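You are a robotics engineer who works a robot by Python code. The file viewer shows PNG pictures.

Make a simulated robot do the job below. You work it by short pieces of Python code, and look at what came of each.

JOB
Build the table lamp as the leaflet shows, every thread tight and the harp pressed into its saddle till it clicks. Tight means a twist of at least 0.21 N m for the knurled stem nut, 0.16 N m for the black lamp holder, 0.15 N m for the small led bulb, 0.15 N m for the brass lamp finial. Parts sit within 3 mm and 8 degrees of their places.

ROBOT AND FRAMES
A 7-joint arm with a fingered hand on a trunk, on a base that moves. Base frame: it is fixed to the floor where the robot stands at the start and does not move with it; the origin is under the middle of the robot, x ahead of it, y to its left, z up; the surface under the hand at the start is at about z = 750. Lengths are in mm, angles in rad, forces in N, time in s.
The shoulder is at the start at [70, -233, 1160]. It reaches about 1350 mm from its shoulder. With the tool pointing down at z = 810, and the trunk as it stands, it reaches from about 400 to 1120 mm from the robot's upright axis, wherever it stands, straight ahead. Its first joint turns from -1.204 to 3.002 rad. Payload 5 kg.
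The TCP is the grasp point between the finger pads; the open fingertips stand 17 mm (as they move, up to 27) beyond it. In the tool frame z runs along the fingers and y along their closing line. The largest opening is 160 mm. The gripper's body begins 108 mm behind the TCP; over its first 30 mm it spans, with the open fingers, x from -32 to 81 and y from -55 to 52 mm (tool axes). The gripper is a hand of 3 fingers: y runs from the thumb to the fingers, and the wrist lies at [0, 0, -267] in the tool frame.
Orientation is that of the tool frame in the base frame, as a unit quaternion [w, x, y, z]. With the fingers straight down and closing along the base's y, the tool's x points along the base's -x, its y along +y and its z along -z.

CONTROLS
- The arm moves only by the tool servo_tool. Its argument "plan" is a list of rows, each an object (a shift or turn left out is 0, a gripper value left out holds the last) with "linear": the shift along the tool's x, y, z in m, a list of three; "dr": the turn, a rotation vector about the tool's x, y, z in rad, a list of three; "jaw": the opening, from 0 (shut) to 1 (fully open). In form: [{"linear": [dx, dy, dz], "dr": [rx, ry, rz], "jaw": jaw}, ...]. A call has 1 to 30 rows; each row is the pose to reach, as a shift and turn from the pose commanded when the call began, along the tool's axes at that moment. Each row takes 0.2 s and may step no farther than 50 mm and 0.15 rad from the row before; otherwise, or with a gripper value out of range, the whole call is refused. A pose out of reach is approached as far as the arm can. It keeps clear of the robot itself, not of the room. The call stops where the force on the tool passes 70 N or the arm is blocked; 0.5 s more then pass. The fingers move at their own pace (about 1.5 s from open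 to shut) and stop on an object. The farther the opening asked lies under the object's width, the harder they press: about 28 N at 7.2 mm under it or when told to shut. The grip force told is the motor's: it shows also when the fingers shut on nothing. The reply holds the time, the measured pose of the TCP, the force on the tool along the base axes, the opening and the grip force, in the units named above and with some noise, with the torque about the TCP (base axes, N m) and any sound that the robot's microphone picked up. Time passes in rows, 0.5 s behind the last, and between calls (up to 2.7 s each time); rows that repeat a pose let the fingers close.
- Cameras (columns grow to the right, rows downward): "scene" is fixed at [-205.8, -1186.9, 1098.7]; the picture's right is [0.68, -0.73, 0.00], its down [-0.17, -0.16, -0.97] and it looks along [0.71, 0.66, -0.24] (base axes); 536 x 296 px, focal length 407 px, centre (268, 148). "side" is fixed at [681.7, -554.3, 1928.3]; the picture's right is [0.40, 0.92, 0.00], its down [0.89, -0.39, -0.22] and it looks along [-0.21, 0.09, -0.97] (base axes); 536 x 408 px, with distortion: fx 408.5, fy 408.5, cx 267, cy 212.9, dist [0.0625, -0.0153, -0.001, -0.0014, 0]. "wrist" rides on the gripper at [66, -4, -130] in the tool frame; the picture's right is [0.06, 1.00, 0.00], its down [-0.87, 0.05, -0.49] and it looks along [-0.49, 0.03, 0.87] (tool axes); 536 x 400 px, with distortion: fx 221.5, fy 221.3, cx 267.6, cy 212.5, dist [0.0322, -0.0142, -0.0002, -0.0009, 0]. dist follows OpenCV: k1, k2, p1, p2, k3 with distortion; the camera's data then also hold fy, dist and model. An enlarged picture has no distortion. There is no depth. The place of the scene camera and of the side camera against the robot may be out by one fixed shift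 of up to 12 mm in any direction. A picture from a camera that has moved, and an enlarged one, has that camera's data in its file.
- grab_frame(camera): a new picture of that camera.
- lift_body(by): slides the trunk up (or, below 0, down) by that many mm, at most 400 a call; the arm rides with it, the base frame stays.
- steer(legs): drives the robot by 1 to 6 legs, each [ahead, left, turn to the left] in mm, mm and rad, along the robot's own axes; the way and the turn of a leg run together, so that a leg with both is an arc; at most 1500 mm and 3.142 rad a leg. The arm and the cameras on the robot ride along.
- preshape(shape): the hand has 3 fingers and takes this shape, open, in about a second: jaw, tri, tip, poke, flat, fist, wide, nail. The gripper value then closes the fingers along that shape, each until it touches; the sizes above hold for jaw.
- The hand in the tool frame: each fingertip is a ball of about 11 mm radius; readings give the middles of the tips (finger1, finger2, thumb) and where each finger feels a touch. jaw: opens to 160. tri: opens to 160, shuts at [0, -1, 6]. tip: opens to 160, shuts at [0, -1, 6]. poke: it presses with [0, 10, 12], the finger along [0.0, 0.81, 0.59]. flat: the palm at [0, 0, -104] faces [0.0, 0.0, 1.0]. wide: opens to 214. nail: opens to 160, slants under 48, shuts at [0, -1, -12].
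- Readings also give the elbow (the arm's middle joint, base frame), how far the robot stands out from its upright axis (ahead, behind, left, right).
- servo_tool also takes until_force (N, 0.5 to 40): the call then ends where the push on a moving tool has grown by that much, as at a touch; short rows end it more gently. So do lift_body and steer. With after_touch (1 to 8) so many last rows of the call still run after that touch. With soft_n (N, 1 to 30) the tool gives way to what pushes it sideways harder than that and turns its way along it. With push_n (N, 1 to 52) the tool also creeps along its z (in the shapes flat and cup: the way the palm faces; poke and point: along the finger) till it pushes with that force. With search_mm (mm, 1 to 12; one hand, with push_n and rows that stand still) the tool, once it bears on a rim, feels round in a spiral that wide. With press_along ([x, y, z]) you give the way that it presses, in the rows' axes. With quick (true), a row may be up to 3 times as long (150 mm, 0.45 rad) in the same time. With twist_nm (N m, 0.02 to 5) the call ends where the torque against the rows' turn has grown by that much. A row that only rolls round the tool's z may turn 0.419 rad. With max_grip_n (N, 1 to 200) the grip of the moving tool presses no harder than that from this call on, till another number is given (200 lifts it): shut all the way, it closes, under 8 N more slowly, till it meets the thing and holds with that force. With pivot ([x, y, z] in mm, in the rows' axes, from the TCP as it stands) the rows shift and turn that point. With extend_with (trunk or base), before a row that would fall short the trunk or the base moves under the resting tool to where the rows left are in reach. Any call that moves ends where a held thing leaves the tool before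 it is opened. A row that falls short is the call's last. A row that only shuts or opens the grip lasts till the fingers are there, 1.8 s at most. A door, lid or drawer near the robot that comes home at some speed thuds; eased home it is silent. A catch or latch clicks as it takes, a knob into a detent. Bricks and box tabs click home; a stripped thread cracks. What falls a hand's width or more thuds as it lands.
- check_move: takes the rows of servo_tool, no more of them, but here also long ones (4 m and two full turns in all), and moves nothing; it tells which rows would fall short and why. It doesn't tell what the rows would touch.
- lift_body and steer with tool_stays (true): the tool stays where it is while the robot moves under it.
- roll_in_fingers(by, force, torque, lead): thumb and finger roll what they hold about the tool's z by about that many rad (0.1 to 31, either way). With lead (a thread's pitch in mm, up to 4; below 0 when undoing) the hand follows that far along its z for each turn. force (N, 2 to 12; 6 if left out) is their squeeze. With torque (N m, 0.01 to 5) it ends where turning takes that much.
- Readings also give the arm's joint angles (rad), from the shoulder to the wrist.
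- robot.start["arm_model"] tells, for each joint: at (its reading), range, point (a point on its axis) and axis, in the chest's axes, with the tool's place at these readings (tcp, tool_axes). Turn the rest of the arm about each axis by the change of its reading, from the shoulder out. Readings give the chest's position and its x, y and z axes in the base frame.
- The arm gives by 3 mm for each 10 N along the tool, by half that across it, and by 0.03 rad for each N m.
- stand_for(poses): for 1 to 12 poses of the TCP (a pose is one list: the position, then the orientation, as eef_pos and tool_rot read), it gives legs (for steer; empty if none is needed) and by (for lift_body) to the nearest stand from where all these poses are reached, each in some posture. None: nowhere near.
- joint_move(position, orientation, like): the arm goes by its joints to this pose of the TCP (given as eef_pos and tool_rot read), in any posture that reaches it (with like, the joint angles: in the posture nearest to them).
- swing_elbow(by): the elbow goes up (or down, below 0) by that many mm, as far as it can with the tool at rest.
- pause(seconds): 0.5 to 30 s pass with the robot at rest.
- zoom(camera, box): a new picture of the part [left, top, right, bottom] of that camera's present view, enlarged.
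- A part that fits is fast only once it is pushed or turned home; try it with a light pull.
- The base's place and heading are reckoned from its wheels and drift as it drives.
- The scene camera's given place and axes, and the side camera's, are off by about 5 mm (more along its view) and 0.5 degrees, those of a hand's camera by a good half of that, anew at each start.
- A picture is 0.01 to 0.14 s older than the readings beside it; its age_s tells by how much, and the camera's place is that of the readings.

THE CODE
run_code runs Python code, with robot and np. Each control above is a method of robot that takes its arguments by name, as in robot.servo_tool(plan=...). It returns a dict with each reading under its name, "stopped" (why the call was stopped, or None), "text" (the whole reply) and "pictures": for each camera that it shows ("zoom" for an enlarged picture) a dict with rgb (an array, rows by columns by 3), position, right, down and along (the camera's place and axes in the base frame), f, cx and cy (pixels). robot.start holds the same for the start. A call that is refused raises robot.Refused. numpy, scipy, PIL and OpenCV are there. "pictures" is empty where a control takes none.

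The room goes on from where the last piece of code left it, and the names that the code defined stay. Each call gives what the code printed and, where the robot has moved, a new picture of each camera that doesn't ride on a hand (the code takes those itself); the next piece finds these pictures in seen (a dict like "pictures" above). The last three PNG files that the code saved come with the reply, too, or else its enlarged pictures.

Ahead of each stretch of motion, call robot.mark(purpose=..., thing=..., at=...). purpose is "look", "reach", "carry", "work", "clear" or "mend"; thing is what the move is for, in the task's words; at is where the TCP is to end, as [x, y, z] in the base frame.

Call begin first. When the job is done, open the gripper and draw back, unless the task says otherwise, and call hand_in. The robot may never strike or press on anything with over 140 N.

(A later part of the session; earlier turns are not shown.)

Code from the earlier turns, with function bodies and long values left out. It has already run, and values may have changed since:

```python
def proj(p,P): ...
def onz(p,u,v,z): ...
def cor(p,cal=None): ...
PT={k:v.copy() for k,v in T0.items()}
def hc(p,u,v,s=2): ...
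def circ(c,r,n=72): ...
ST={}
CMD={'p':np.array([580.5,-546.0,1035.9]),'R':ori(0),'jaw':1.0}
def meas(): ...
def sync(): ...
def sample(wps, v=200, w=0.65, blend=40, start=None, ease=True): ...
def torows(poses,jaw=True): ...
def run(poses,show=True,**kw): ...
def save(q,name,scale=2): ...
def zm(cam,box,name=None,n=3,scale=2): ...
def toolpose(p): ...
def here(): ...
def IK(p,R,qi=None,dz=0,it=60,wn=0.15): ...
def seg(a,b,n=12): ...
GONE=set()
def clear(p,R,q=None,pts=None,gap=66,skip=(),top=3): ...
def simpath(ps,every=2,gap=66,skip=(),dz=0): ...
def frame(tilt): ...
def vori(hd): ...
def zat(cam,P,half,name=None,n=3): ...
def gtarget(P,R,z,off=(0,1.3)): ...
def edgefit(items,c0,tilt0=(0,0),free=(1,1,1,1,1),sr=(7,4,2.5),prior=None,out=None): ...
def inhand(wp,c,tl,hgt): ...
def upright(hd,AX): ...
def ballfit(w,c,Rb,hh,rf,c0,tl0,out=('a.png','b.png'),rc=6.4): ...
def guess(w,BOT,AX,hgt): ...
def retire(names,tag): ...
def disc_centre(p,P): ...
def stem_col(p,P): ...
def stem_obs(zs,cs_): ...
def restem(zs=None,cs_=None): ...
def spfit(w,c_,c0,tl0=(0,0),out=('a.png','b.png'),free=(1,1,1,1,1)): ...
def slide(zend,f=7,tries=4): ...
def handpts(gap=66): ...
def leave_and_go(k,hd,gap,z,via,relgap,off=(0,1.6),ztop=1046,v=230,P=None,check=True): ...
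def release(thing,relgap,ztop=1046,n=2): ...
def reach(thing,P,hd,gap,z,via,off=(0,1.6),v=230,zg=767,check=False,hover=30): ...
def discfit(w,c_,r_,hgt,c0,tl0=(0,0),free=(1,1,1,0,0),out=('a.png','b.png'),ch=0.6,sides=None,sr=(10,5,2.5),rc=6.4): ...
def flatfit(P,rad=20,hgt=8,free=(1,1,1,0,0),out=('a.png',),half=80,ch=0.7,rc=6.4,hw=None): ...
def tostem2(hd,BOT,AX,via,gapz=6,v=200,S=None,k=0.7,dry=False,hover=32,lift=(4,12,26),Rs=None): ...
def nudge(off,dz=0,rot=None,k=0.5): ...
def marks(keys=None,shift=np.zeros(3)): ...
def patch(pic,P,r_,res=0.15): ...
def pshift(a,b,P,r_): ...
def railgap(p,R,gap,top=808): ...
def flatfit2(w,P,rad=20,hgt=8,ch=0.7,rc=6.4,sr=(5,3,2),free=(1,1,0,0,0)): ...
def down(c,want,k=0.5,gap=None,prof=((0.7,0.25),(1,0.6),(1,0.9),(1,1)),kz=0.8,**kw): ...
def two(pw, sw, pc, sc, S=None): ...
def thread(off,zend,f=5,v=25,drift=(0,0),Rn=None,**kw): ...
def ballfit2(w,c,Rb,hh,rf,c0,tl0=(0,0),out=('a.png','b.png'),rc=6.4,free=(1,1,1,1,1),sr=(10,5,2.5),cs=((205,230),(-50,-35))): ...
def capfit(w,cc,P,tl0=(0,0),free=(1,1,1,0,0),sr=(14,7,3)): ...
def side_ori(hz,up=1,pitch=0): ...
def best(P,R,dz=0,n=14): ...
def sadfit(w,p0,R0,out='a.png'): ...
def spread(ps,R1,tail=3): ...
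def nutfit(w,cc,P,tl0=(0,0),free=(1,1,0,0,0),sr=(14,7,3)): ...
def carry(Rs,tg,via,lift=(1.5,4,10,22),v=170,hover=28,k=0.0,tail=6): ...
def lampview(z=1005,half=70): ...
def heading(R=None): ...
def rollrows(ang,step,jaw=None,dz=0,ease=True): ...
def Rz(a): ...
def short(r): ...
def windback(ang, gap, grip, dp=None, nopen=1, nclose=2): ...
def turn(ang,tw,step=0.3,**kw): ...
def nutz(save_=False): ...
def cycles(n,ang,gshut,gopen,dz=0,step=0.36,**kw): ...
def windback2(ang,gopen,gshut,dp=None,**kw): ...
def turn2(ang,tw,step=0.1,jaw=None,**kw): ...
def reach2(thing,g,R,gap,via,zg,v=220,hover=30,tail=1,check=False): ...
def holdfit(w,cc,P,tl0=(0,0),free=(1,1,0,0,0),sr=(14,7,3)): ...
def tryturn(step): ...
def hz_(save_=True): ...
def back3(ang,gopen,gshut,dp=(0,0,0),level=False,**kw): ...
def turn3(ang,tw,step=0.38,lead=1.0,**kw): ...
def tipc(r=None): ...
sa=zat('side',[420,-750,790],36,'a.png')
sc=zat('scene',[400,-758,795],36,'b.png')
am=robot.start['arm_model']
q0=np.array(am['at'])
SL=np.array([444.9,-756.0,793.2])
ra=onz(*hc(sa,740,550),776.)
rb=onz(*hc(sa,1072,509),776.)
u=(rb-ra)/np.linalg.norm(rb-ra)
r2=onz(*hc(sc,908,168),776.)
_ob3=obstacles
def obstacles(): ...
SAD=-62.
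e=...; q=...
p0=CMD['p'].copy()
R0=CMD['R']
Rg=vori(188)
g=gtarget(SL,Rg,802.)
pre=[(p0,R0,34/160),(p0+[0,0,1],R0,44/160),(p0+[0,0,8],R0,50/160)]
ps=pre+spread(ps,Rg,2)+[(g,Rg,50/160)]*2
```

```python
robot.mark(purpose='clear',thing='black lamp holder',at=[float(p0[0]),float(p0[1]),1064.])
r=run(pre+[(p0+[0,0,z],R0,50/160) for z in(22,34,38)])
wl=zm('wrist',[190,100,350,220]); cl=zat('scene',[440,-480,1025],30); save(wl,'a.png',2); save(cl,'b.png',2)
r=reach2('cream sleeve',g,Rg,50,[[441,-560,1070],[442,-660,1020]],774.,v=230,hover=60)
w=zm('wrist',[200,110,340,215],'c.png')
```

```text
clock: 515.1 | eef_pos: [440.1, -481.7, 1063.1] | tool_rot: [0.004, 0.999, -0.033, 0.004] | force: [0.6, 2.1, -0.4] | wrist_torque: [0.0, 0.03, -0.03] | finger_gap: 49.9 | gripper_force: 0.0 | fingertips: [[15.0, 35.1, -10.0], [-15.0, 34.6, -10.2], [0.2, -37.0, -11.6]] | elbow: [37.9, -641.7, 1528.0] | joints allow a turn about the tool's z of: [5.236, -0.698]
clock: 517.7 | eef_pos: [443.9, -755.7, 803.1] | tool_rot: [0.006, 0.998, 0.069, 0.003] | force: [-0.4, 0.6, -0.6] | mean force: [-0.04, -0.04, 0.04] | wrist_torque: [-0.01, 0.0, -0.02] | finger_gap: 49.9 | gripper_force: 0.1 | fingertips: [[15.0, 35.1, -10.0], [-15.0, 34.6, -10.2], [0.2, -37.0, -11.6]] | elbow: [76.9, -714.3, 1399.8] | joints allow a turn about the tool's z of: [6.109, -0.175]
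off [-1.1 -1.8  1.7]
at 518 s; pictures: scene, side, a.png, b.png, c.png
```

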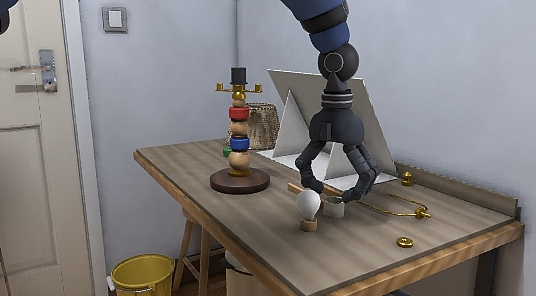

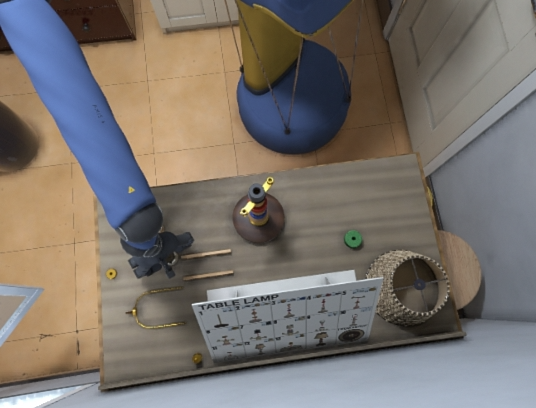

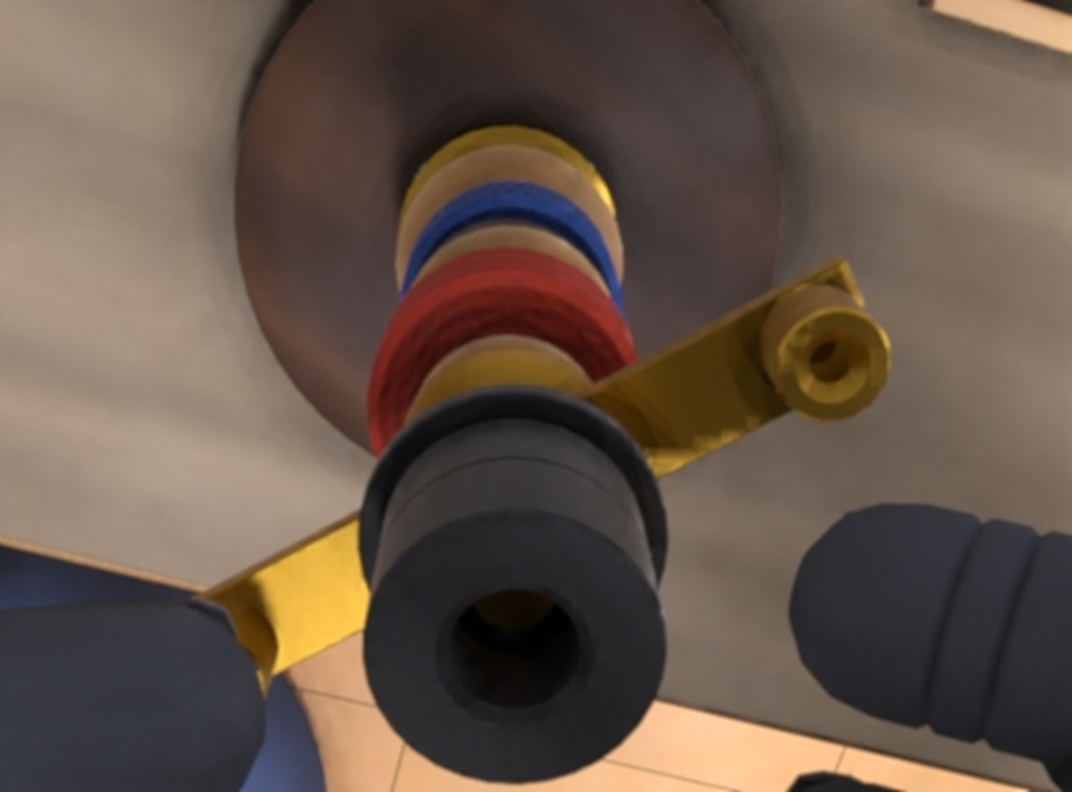

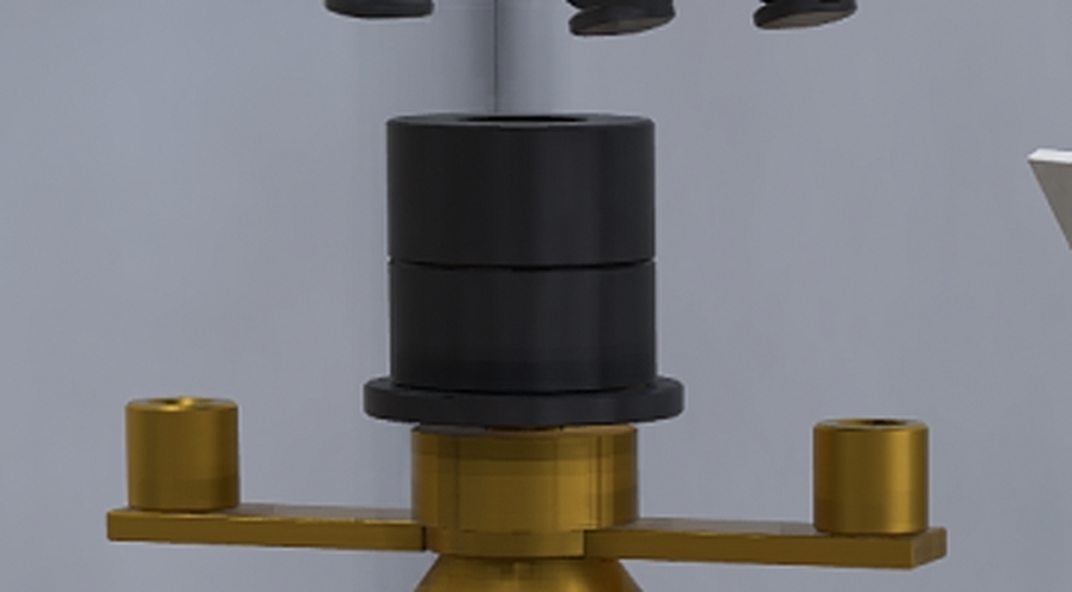

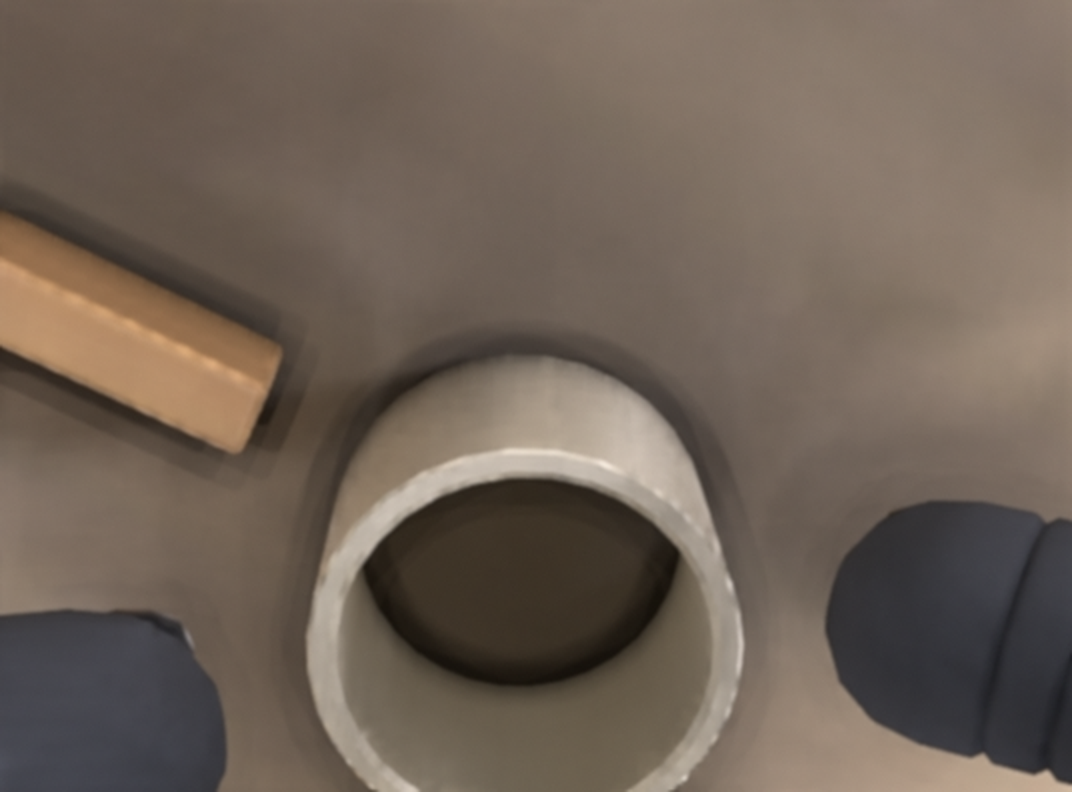

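```python
w=zm('wrist',[190,130,350,250])
def sleevefit(w,P,cc=None,free=(1,1,0,0,0),sr=(14,7,3),tl0=(0,0)):
    it=[(w,18.4,-0.1,(-180,180)),(w,20.9,-0.1,(60,300)),(w,20.9,-31,(-45,45)),(w,18.4,-31,(140,220))]
    if cc is not None: it+=[(cc,20.9,(-24,-29),1,'C'),(cc,20.9,(-24,-29),-1,'C'),(cc,20.9,-31,(-60,60))]
    c,tl,m=edgefit(it,P,tl0,free=free,sr=sr,out=('a.png','b.png'),prior=lambda z:z[3:]/0.03); p,R=toolpose(w); print(c.round(1),tl.round(3),round(m,2),'in tool',(R.T@(c-p)).round(1)); return c,tl
c,tl=sleevefit(w,SL,free=(1,1,1,0,0))
ch,_,m=edgefit([(wl,8.9,0,(-180,180)),(wl,17.2,-0.2,(100,260)),(wl,17.4,-18.5,(-30,30)),(cl,20.3,-36.9,(-70,70)),(cl,17.4,(-3,-30),-1,'C'),(cl,17.4,(-3,-30),1,'C')],[438.5,-479.4,1046.],free=(1,1,1,0,0),sr=(14,7,3),out=('b.png','c.png')); print('holder',ch,m)
```

```text
[ 445.  -757.4  794.7] [0. 0.] 1.1 in tool [1.5 0.5 9.4]
holder [ 437.01699747 -480.59631791 1046.91202355] 0.4491081886088635
at 518 s; pictures: a.png, b.png, c.png
```

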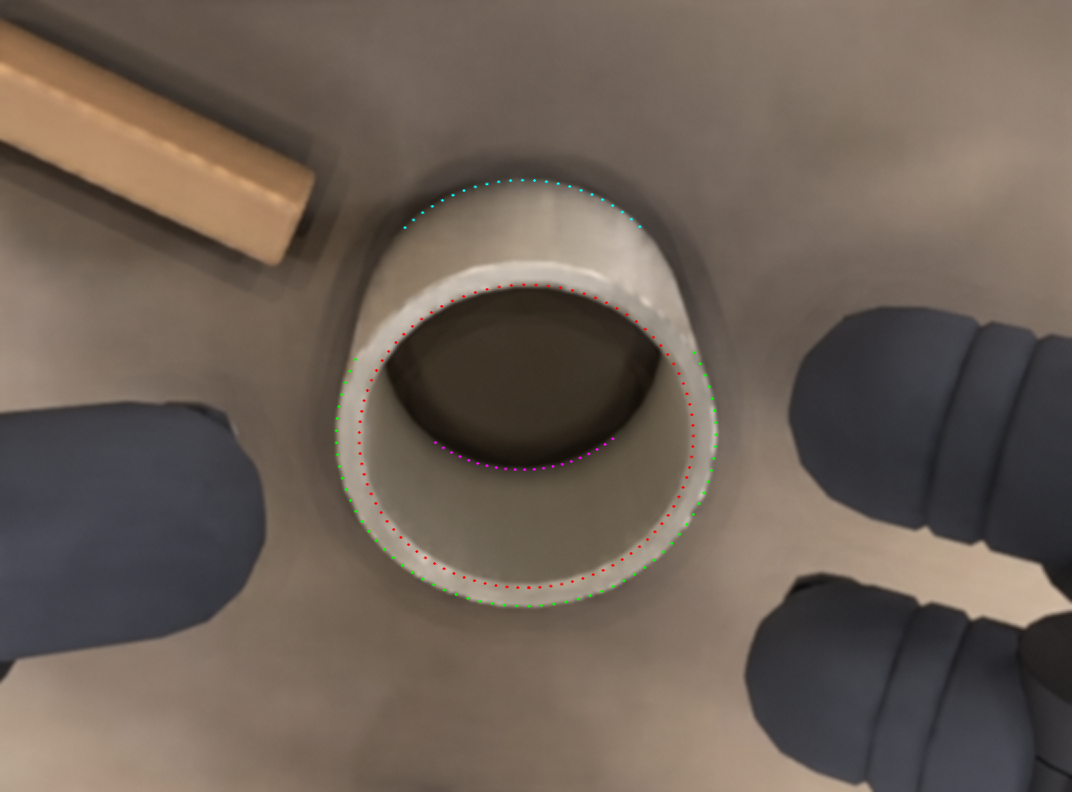

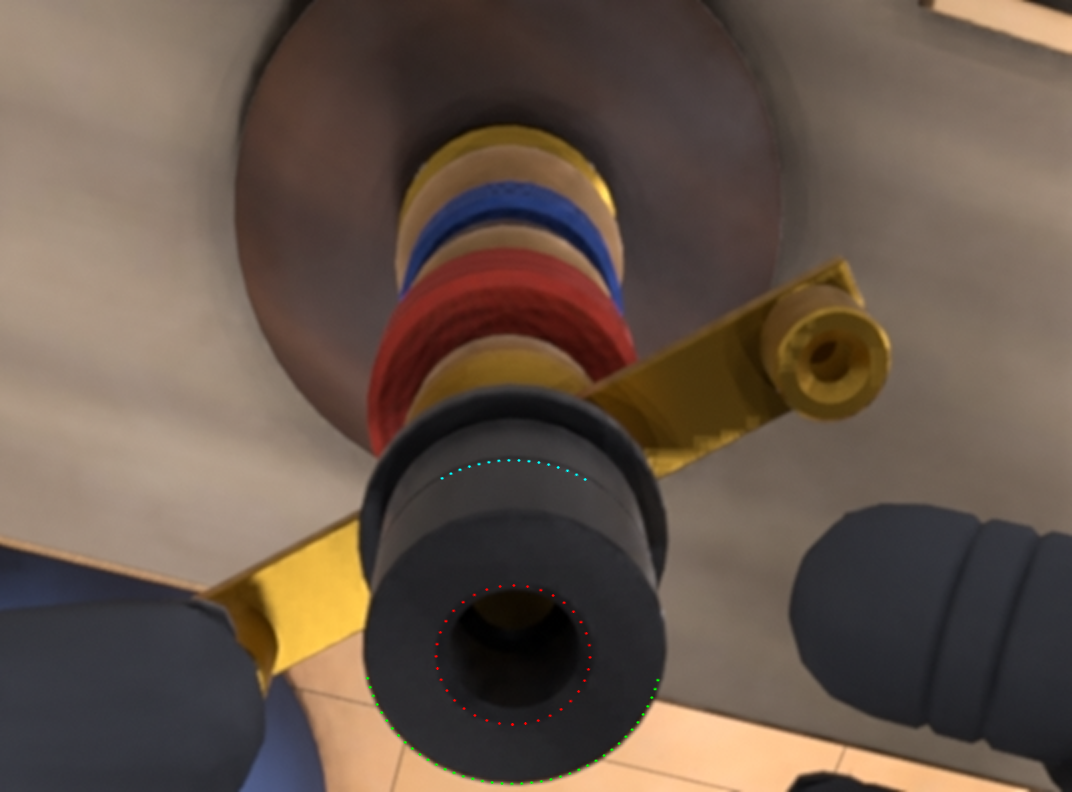

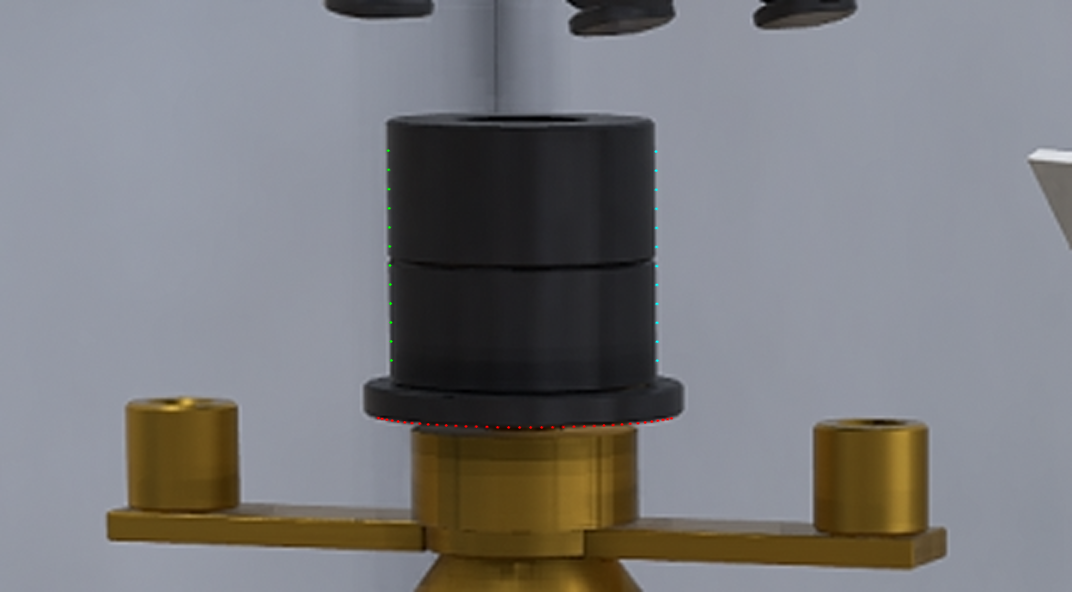

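```python
r=down(c,[0,0.5,-19.5],k=0.5)
w=zm('wrist',[190,130,350,270]); c2,_=sleevefit(w,c,free=(1,1,0,0,0))
sl=zat('side',[438,-480,1020],32,'b.png'); cl=zat('scene',[438,-480,1025],30)
```

```text
e [-1.1 -1.8  1.7] d [  0.9  -1.6 -28.2] des [ 445.  -757.2  775.2]
clock: 518.8 | eef_pos: [446.0, -755.6, 773.0] | tool_rot: [0.006, 0.998, 0.069, 0.003] | force: [-0.2, -0.6, -0.1] | wrist_torque: [0.0, 0.0, 0.0] | finger_gap: 49.9 | gripper_force: 0.1 | fingertips: [[15.0, 35.1, -10.0], [-15.0, 34.6, -10.2], [0.2, -37.0, -11.6]] | elbow: [84.3, -719.2, 1386.2] | joints allow a turn about the tool's z of: [6.109, -0.698]
[ 447.1 -756.1  794.7] [0. 0.] 1.13 in tool [  1.1   0.5 -21.1]
at 519 s; pictures: scene, side, a.png, b.png
```

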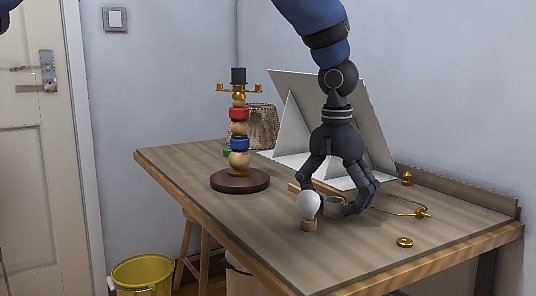

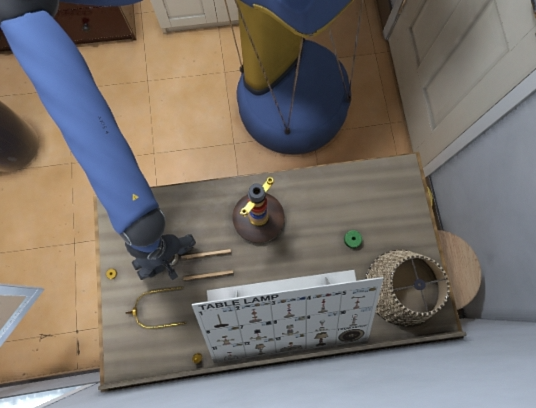

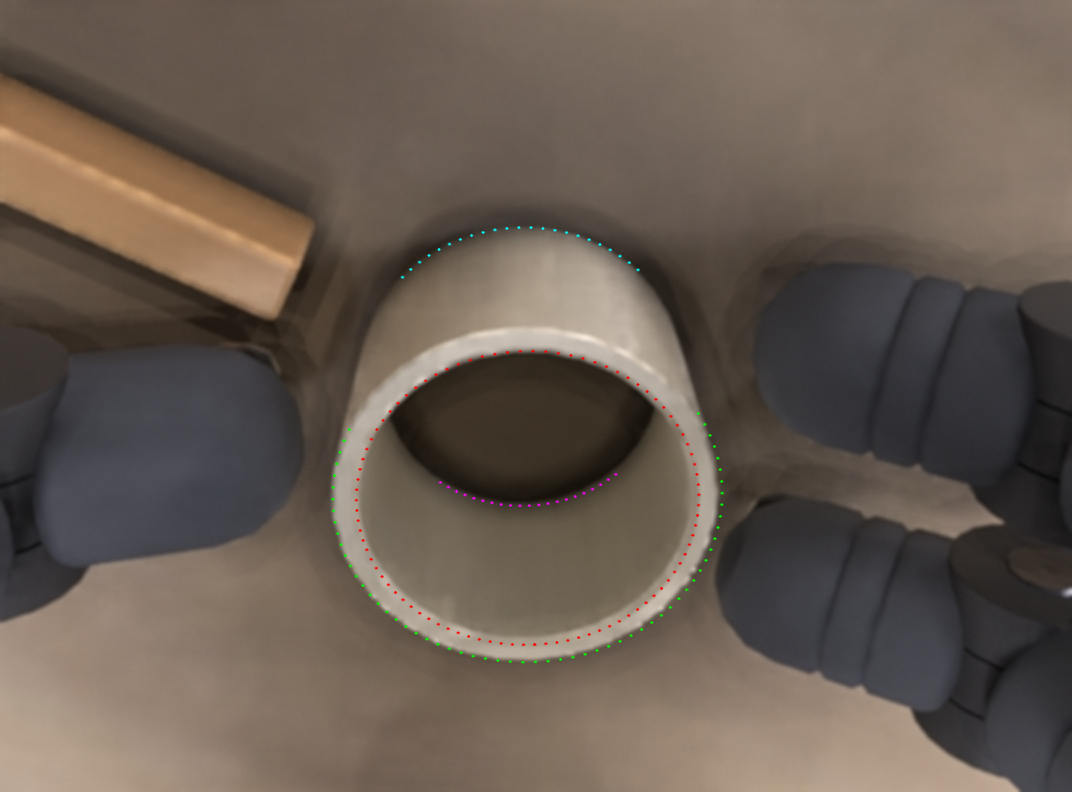

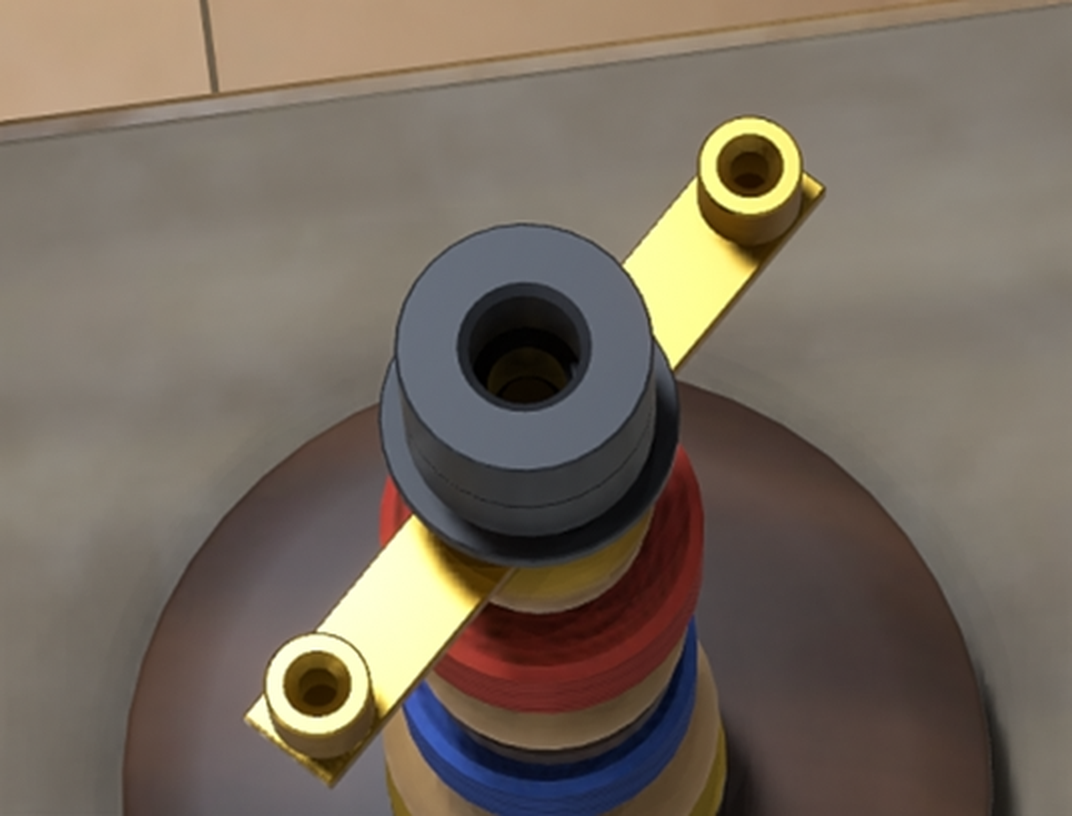

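```python
r=run([(CMD['p'],CMD['R'],26/160)]*2,max_grip_n=10); print(r['touch'],tipc())
w=zm('wrist',[190,130,350,270]); c2,tl2=sleevefit(w,c2,free=(1,1,1,1,1))
def lampfit(sl,cl,P):
    ch,_,m=edgefit([(sl,8.9,0,(-180,180)),(sl,17.2,-0.2,(100,260)),(cl,20.3,-36.9,(-70,70)),(cl,17.4,(-3,-30),-1,'C'),(cl,17.4,(-3,-30),1,'C')],P,free=(1,1,1,0,0),sr=(14,7,3)); return ch,m
ch,m=lampfit(sl,cl,[437.5,-480.5,1046.]); print('holder',ch.round(1),m)
kA=onz(*hc(sl,750,166),1010.3); kB=onz(*hc(sl,318,683),1010.3); d=kB-kA; print(kA.round(1),kB.round(1),(kA+kB)/2,np.linalg.norm(d),np.degrees(np.arctan2(d[1],d[0])))
```

```text
clock: 520.2 | eef_pos: [446.2, -755.6, 773.2] | tool_rot: [0.006, 0.998, 0.069, 0.004] | force: [-0.4, 0.7, -0.1] | mean force: [-0.05, 0.07, 0.23] | wrist_torque: [0.02, -0.02, 0.0] | finger_gap: 34.4 | gripper_force: 7.1 | fingertips: [[15.2, 27.1, -11.8], [-14.3, 28.4, -12.0], [-0.2, -28.4, -12.6]] | touch: [[9.6, 20.8, -12.9], [-12.5, 20.9, -12.1], [-1.0, -18.3, -13.0]] | elbow: [84.3, -719.2, 1386.2] | joints allow a turn about the tool's z of: [6.109, -0.698]
[[9.6, 20.8, -12.9], [-12.5, 20.9, -12.1], [-1.0, -18.3, -13.0]] [-0.7012421   1.62565997]
[ 446.2 -757.1  793.9] [-0.007 -0.018] 0.44 in tool [ -0.1   1.3 -20.1]
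holder [ 436.6 -480.6 1047. ] 0.37412361058221394
[ 414.8 -437.7 1010.3] [ 459.8 -522.1 1010.3] [ 437.29803597 -479.92240655 1010.3       ] 95.66191223838477 -61.98302729775667
at 520 s; pictures: scene, side, a.png
```

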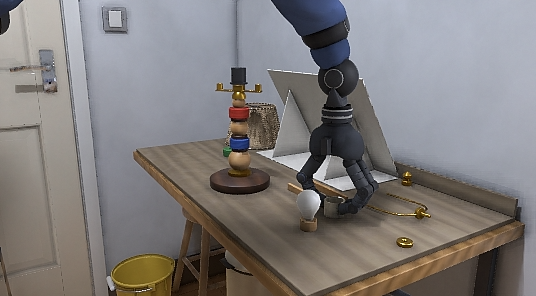

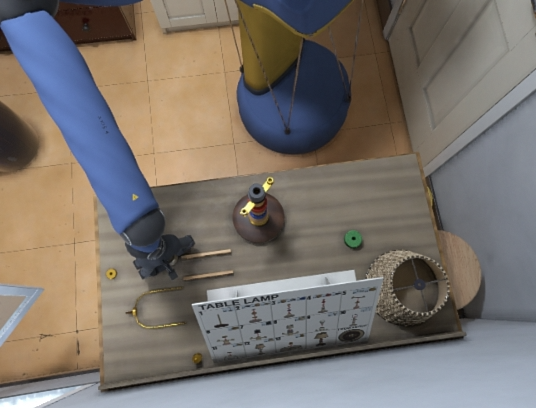

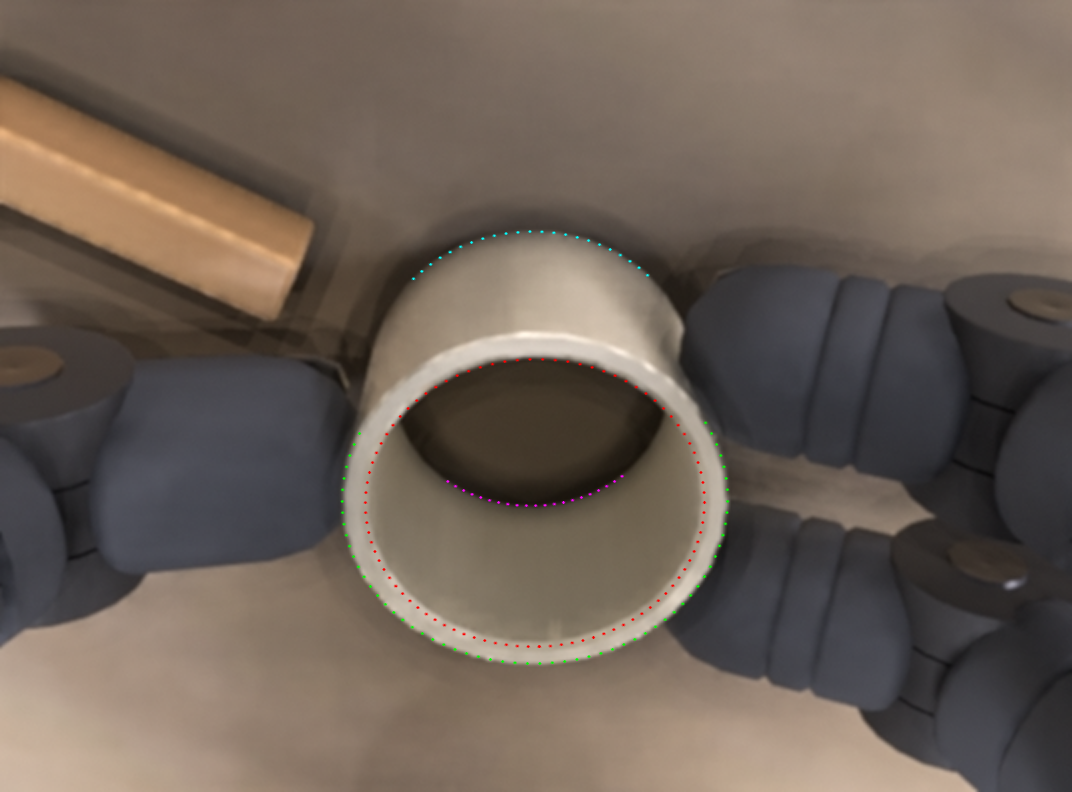

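```python
PT['stem1']=np.array([437.0,-480.3,1018.8]); SAD=-62.; HT=np.array([436.8,-480.5,1047.])
BOT,AX=inhand(w,c2,(0,-0.005),31); print(BOT,AX)
Rs=upright(160,AX); tg=HT+[0,0,5.5]-Rs@BOT
ps=carry(Rs,tg,[[445,-735,900],[440,-610,1085]],lift=(2,7,18,38),v=200,hover=25)
simpath(ps,3,skip=('sleeve',)); print(robot.check_move(plan=torows(ps[:30],False))['text'].split('\n')[0])
robot.mark(purpose='carry',thing='cream sleeve',at=[float(tg[0]),float(tg[1]),1024.])
r=run(ps); GONE.add('sleeve')
w=zm('wrist',[190,130,350,270]); cc=zat('scene',[437,-480,1050],24)
c,tl=guess(w,BOT,AX,31); c,tl=sleevefit(w,c,cc,free=(1,1,1,1,1),tl0=tl); print(r['touch'])
```

```text
[-0.04346264  0.85594123 10.85958781] [-0.00050535  0.01427868 -0.99989793]
22 max turn 0.041
0 [ 446. -756.  776.] e0 m0.10 j7 [ 0.4  2.1 -1.1  1.8 -0.8  0.3 -2.9] [  97. -716. 1391.] [(7, 'wrail'), (13, 'table'), (43, 'harpw')]
3 [ 446. -756.  812.] e0 m0.14 j7 [ 0.3  2.2 -1.1  1.8 -0.7  0.4 -2.9] [ 105. -689. 1438.] [(37, 'wrail'), (49, 'bulb'), (49, 'table')]
6 [ 445. -730.  902.] e0 m0.27 j2 [ 0.3  2.3 -1.   1.8 -0.8  0.5 -2.7] [  81. -653. 1500.] [(79, 'leaflet'), (89, 'bulb'), (125, 'wrail')]
9 [ 442. -671.  995.] e0 m0.19 j2 [ 0.3  2.4 -0.9  1.9 -0.9  0.6 -2.6] [  41. -634. 1535.] [(70, 'sock'), (92, 'stem'), (125, 'leaflet')]
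12 [ 440. -601. 1074.] e0 m0.16 j2 [ 0.4  2.4 -0.7  2.  -1.1  0.6 -2.4] [  15. -630. 1544.] [(55, 'stem'), (69, 'sock'), (170, 'leaflet')]
15 [ 438. -496. 1088.] e0 m0.19 j2 [ 0.4  2.4 -0.4  2.1 -1.2  0.6 -2. ] [  31. -631. 1540.] [(39, 'stem'), (79, 'sock'), (207, 'leaflet')]
18 [ 437. -480. 1069.] e0 m0.22 j2 [ 0.3  2.3 -0.4  2.1 -1.2  0.6 -2. ] [  43. -637. 1531.] [(21, 'stem'), (62, 'sock'), (207, 'leaflet')]
21 [ 437. -480. 1063.] e0 m0.22 j2 [ 0.3  2.3 -0.4  2.1 -1.2  0.6 -2. ] [  45. -638. 1529.] [(16, 'stem'), (57, 'sock'), (205, 'leaflet')]
every row is in reach
clock: 524.7 | eef_pos: [436.7, -479.3, 1061.9] | tool_rot: [0.005, 0.985, -0.173, -0.002] | force: [0.2, -0.8, -0.6] | wrist_torque: [0.03, -0.02, 0.02] | finger_gap: 32.5 | gripper_force: 10.1 | fingertips: [[14.9, 25.9, -11.3], [-15.0, 26.7, -12.0], [-0.2, -28.4, -12.6]] | touch: [[9.7, 19.2, -11.2], [-11.5, 19.5, -11.9], [-1.0, -18.7, -13.2]] | elbow: [44.5, -653.6, 1506.2] | joints allow a turn about the tool's z of: [4.887, -1.047]
[ 435.7 -478.5 1080.7] [ 0.032 -0.001] 0.75 in tool [ -0.5   1.3 -18.7]
[[9.7, 19.2, -11.2], [-11.5, 19.5, -11.9], [-1.0, -18.7, -13.2]]
at 525 s; pictures: scene, side, a.png, b.png
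```

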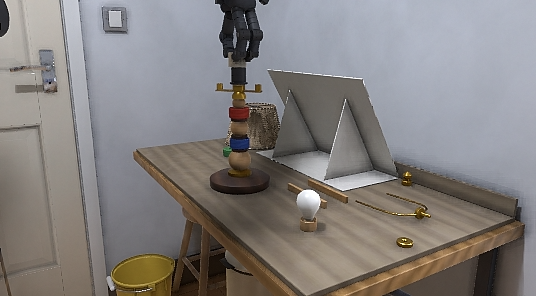

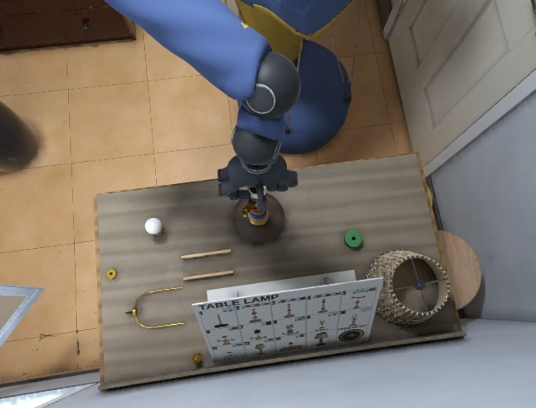

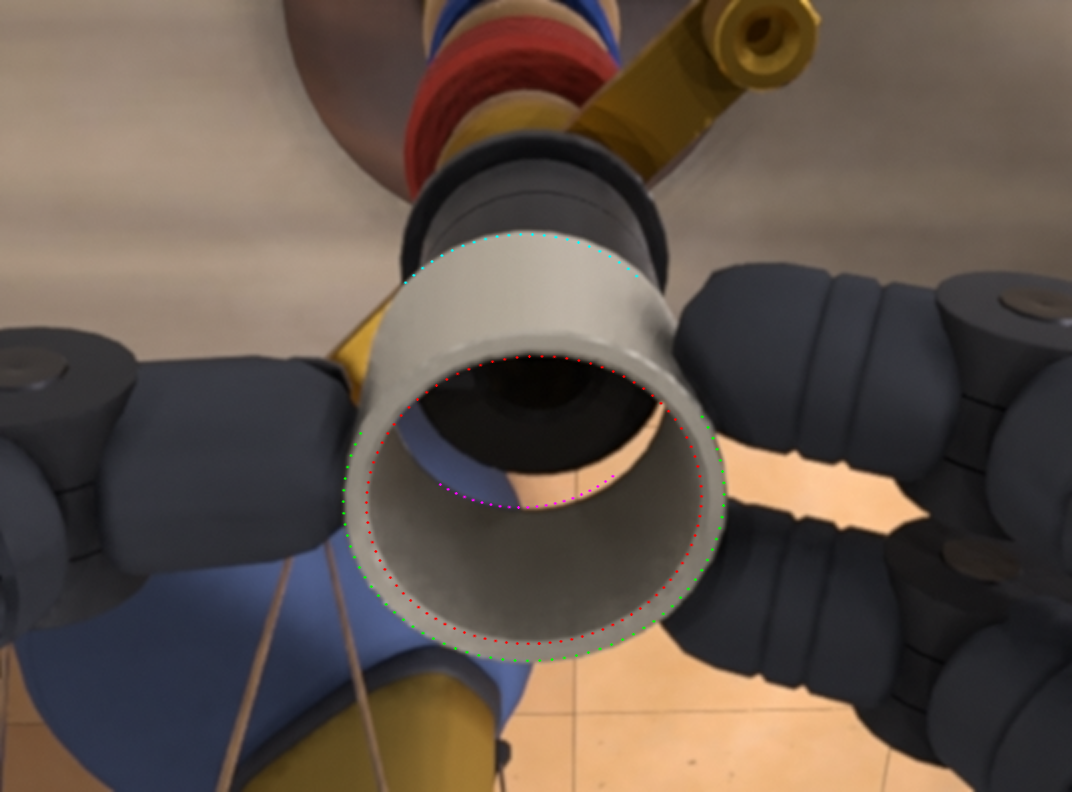

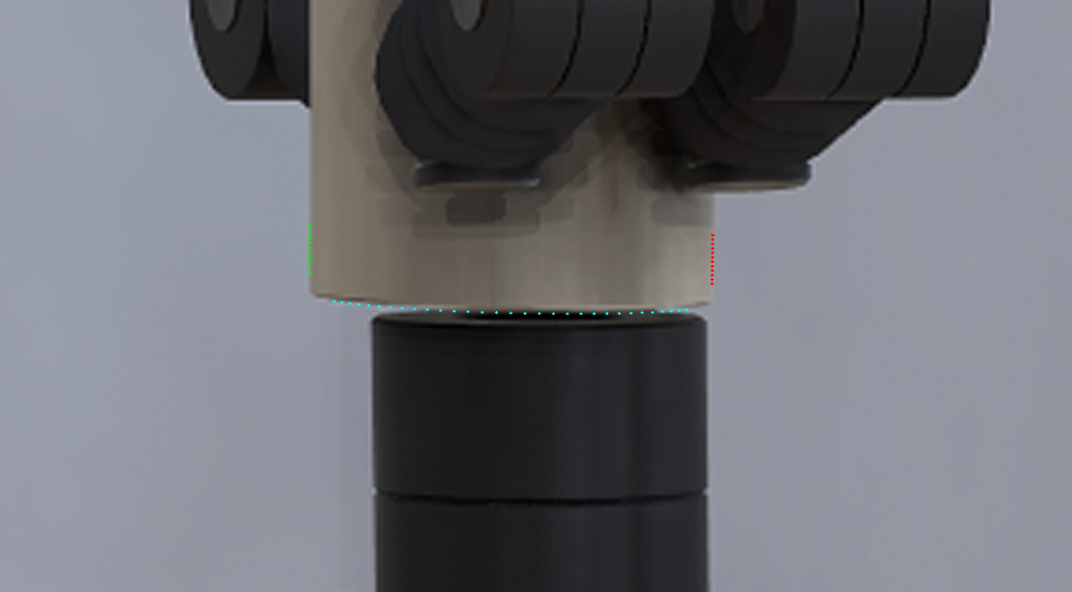

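```python
hw,_,m=edgefit([(w,20.5,-34.2,(-70,70)),(w,17.4,-18.5,(-35,35)),(w,17.2,-0.2,(140,220))],HT,free=(1,1,1,0,0),sr=(14,7,3),out=('a.png',)); print(hw.round(1),m)
sw,tw_,m=edgefit([(w,18.2,-0.1,(-180,180)),(w,20.9,-0.1,(60,300)),(w,20.9,-31,(-45,45)),(w,18.2,-31,(140,220))],c,tl,free=(1,1,1,1,1),sr=(7,3),out=('b.png',)); sb=sw-31*frame(tw_)[:,2]; print(sw.round(1),tw_.round(3),sb.round(1),m)
uvw=lambda P:proj(cor(w),P)[0]
off=two((cor(w),*uvw(sb)),(cor(w),*uvw(hw)),hc(cc,512,298),hc(cc,539.5,320),S=HT)
```

```text
[ 437.7 -480.1 1047.4] 0.22097012156788995
[ 436.2 -478.7 1081.3] [ 0.013 -0.002] [ 436.2 -478.3 1050.3] 0.5131603723504135
per camera [ 1.43 -2.83] off [-2.05  1.96]
at 525 s; pictures: a.png, b.png
```

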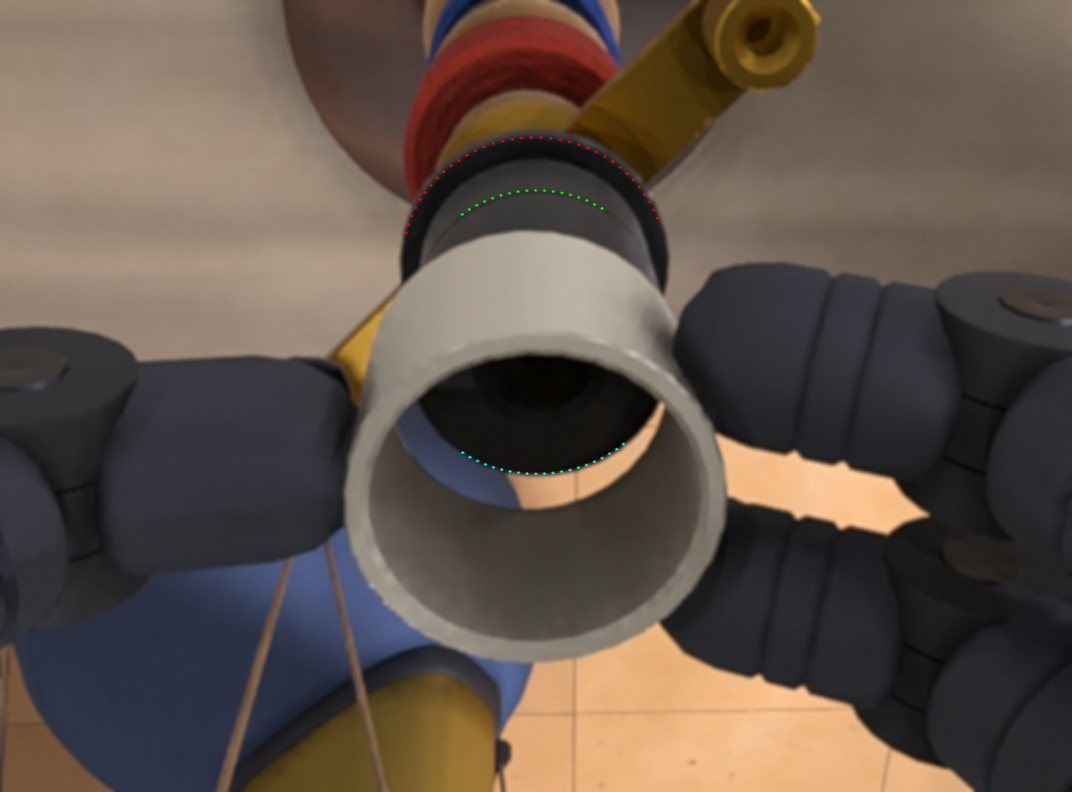

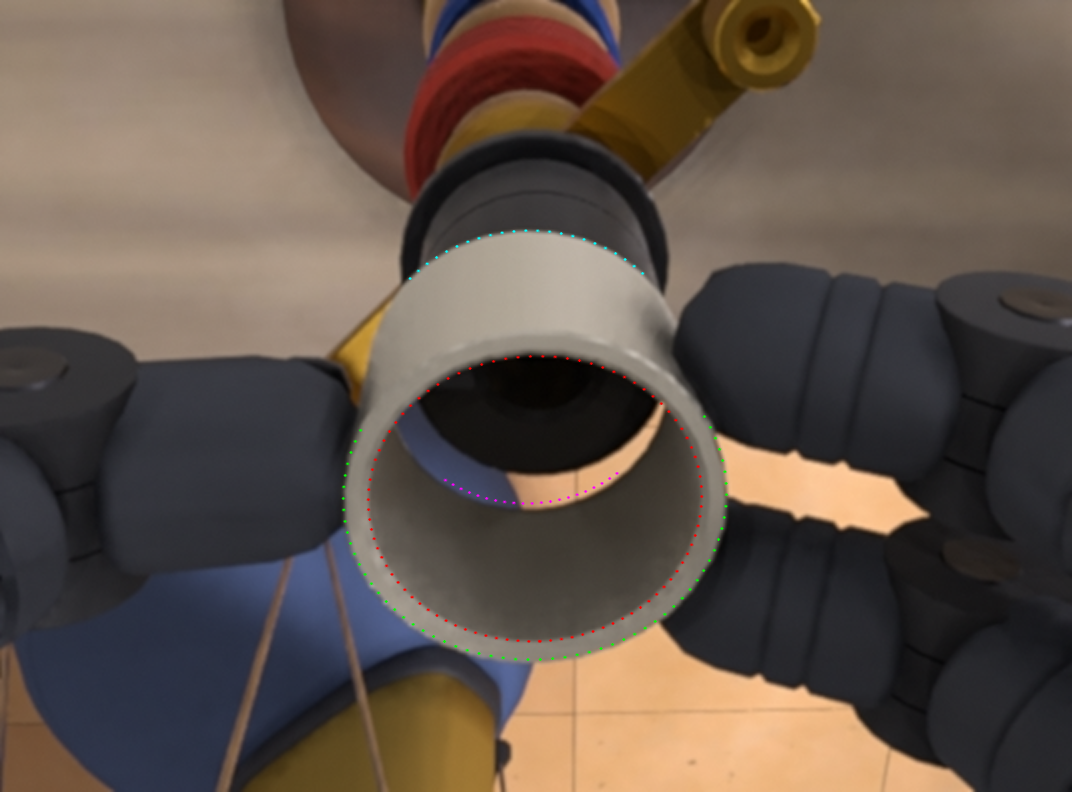

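```python
p=CMD['p']-off*1.05; R=CMD['R']; j=CMD['jaw']; dz=here()[0][2]-1023.0
ps=[(p+[0,0,0.5],R,j),(p+[0,0,-0.5],R,j)]+[(p+[0,0,-z],R,j) for z in(2.5,5,8)]
ps+=sample([(p+[0,0,-dz],)],v=25,start=ps[-1],ease=False)
r=run(ps,until_force=4); print(here()[0])
cc=zat('scene',[437,-480,1030],24,'b.png'); w=zm('wrist',[190,130,350,270],'a.png')
```

```text
clock: 528.0 | eef_pos: [439.0, -481.3, 1025.9] | tool_rot: [0.005, 0.985, -0.173, -0.002] | force: [-0.6, -0.1, 2.1] | wrist_torque: [-0.02, 0.01, 0.01] | finger_gap: 32.9 | gripper_force: 9.4 | fingertips: [[15.6, 25.6, -12.2], [-15.0, 26.7, -12.0], [-0.2, -28.4, -12.6]] | touch: [[8.5, 19.2, -8.3], [-12.3, 20.5, -10.7], [-0.6, -19.4, -13.0]] | elbow: [57.1, -662.9, 1493.2] | joints allow a turn about the tool's z of: [4.887, -1.047] | stopped in row 12: the force on the tool changed by as much as was asked; the commanded pose now lies on the row's line, as far along as the tool got
[ 439.77150263 -480.95591944 1026.73091688]
at 528 s; pictures: scene, side, b.png, a.png
```

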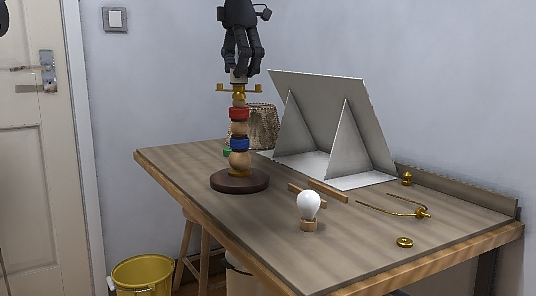

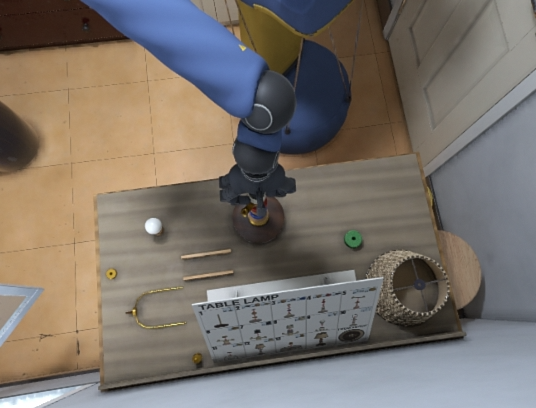

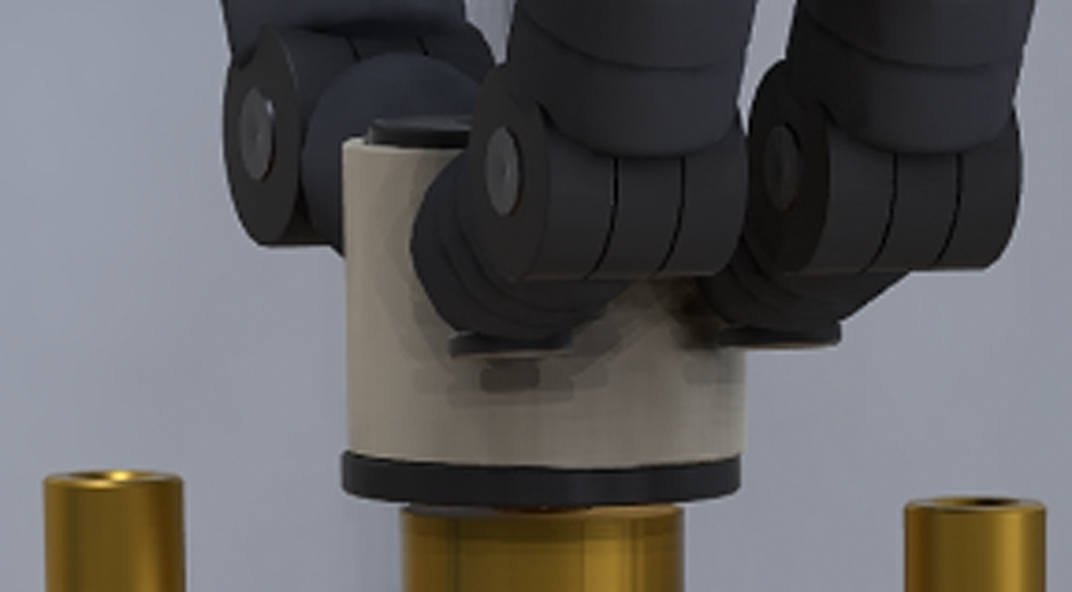

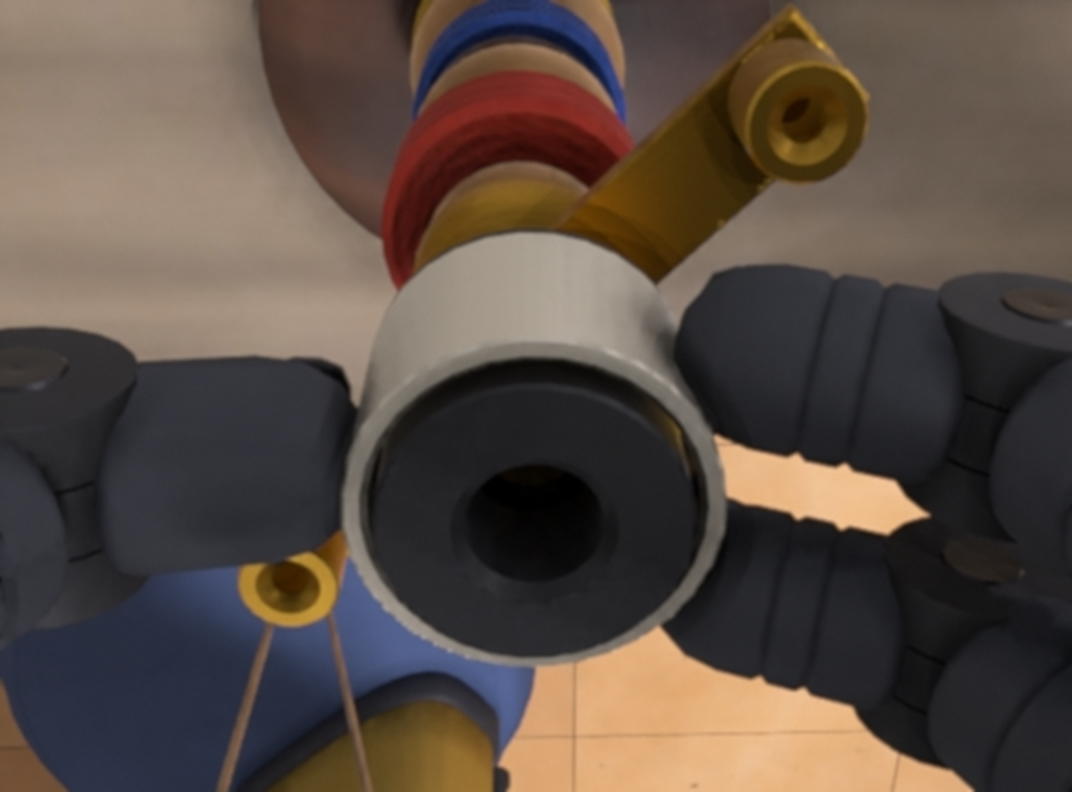

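```python
sb_=zat('side',[355,-760,800],22); cb=zat('scene',[355,-760,800],45)
BC,_,m=edgefit([(sb_,22.4,0,(-180,180),'S'),(cb,22.3,0,(-180,180),'S')],PT['bulbc'],free=(1,1,1,0,0),sr=(10,5,3),out=('a.png','b.png')); print(BC.round(1),m)
sync(); p0=CMD['p'].copy(); R0=CMD['R']
robot.mark(purpose='clear',thing='cream sleeve',at=[float(p0[0]),float(p0[1]),1064.])
r=run([(p0,R0,42/160),(p0+[0,0,1],R0,48/160)]+[(p0+[0,0,z],R0,50/160) for z in(8,22,34,38)])
Rg=vori(168); g=gtarget(BC,Rg,849.)
r=reach2('small led bulb',g,Rg,56,[[425,-560,1070],[385,-680,1010]],805.,v=230,hover=50)
w=zm('wrist',[190,110,350,240],'c.png')
```

```text
[ 353.5 -759.8  816.4] 0.5210114027204412
clock: 530.3 | eef_pos: [439.5, -479.5, 1062.6] | tool_rot: [0.005, 0.985, -0.173, -0.002] | force: [-0.2, 0.0, -0.3] | wrist_torque: [0.0, -0.06, 0.03] | finger_gap: 49.4 | gripper_force: 0.1 | fingertips: [[15.2, 35.5, -9.5], [-15.4, 35.6, -10.5], [0.4, -36.7, -11.1]] | elbow: [45.3, -650.3, 1509.7] | joints allow a turn about the tool's z of: [4.887, -1.047]
clock: 533.4 | eef_pos: [355.3, -759.9, 849.5] | tool_rot: [0.007, 0.994, -0.106, -0.004] | force: [0.2, 0.5, -0.5] | mean force: [0.05, 0.14, -0.07] | wrist_torque: [0.02, -0.01, 0.01] | finger_gap: 55.4 | gripper_force: 0.0 | fingertips: [[15.2, 38.9, -6.5], [-15.0, 39.4, -4.4], [-0.3, -39.8, -7.8]] | elbow: [-21.2, -711.0, 1425.0] | joints allow a turn about the tool's z of: [5.76, -0.349]
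off [ 1.3 -1.1  1.2]
at 533 s; pictures: scene, side, a.png, b.png, c.png
```

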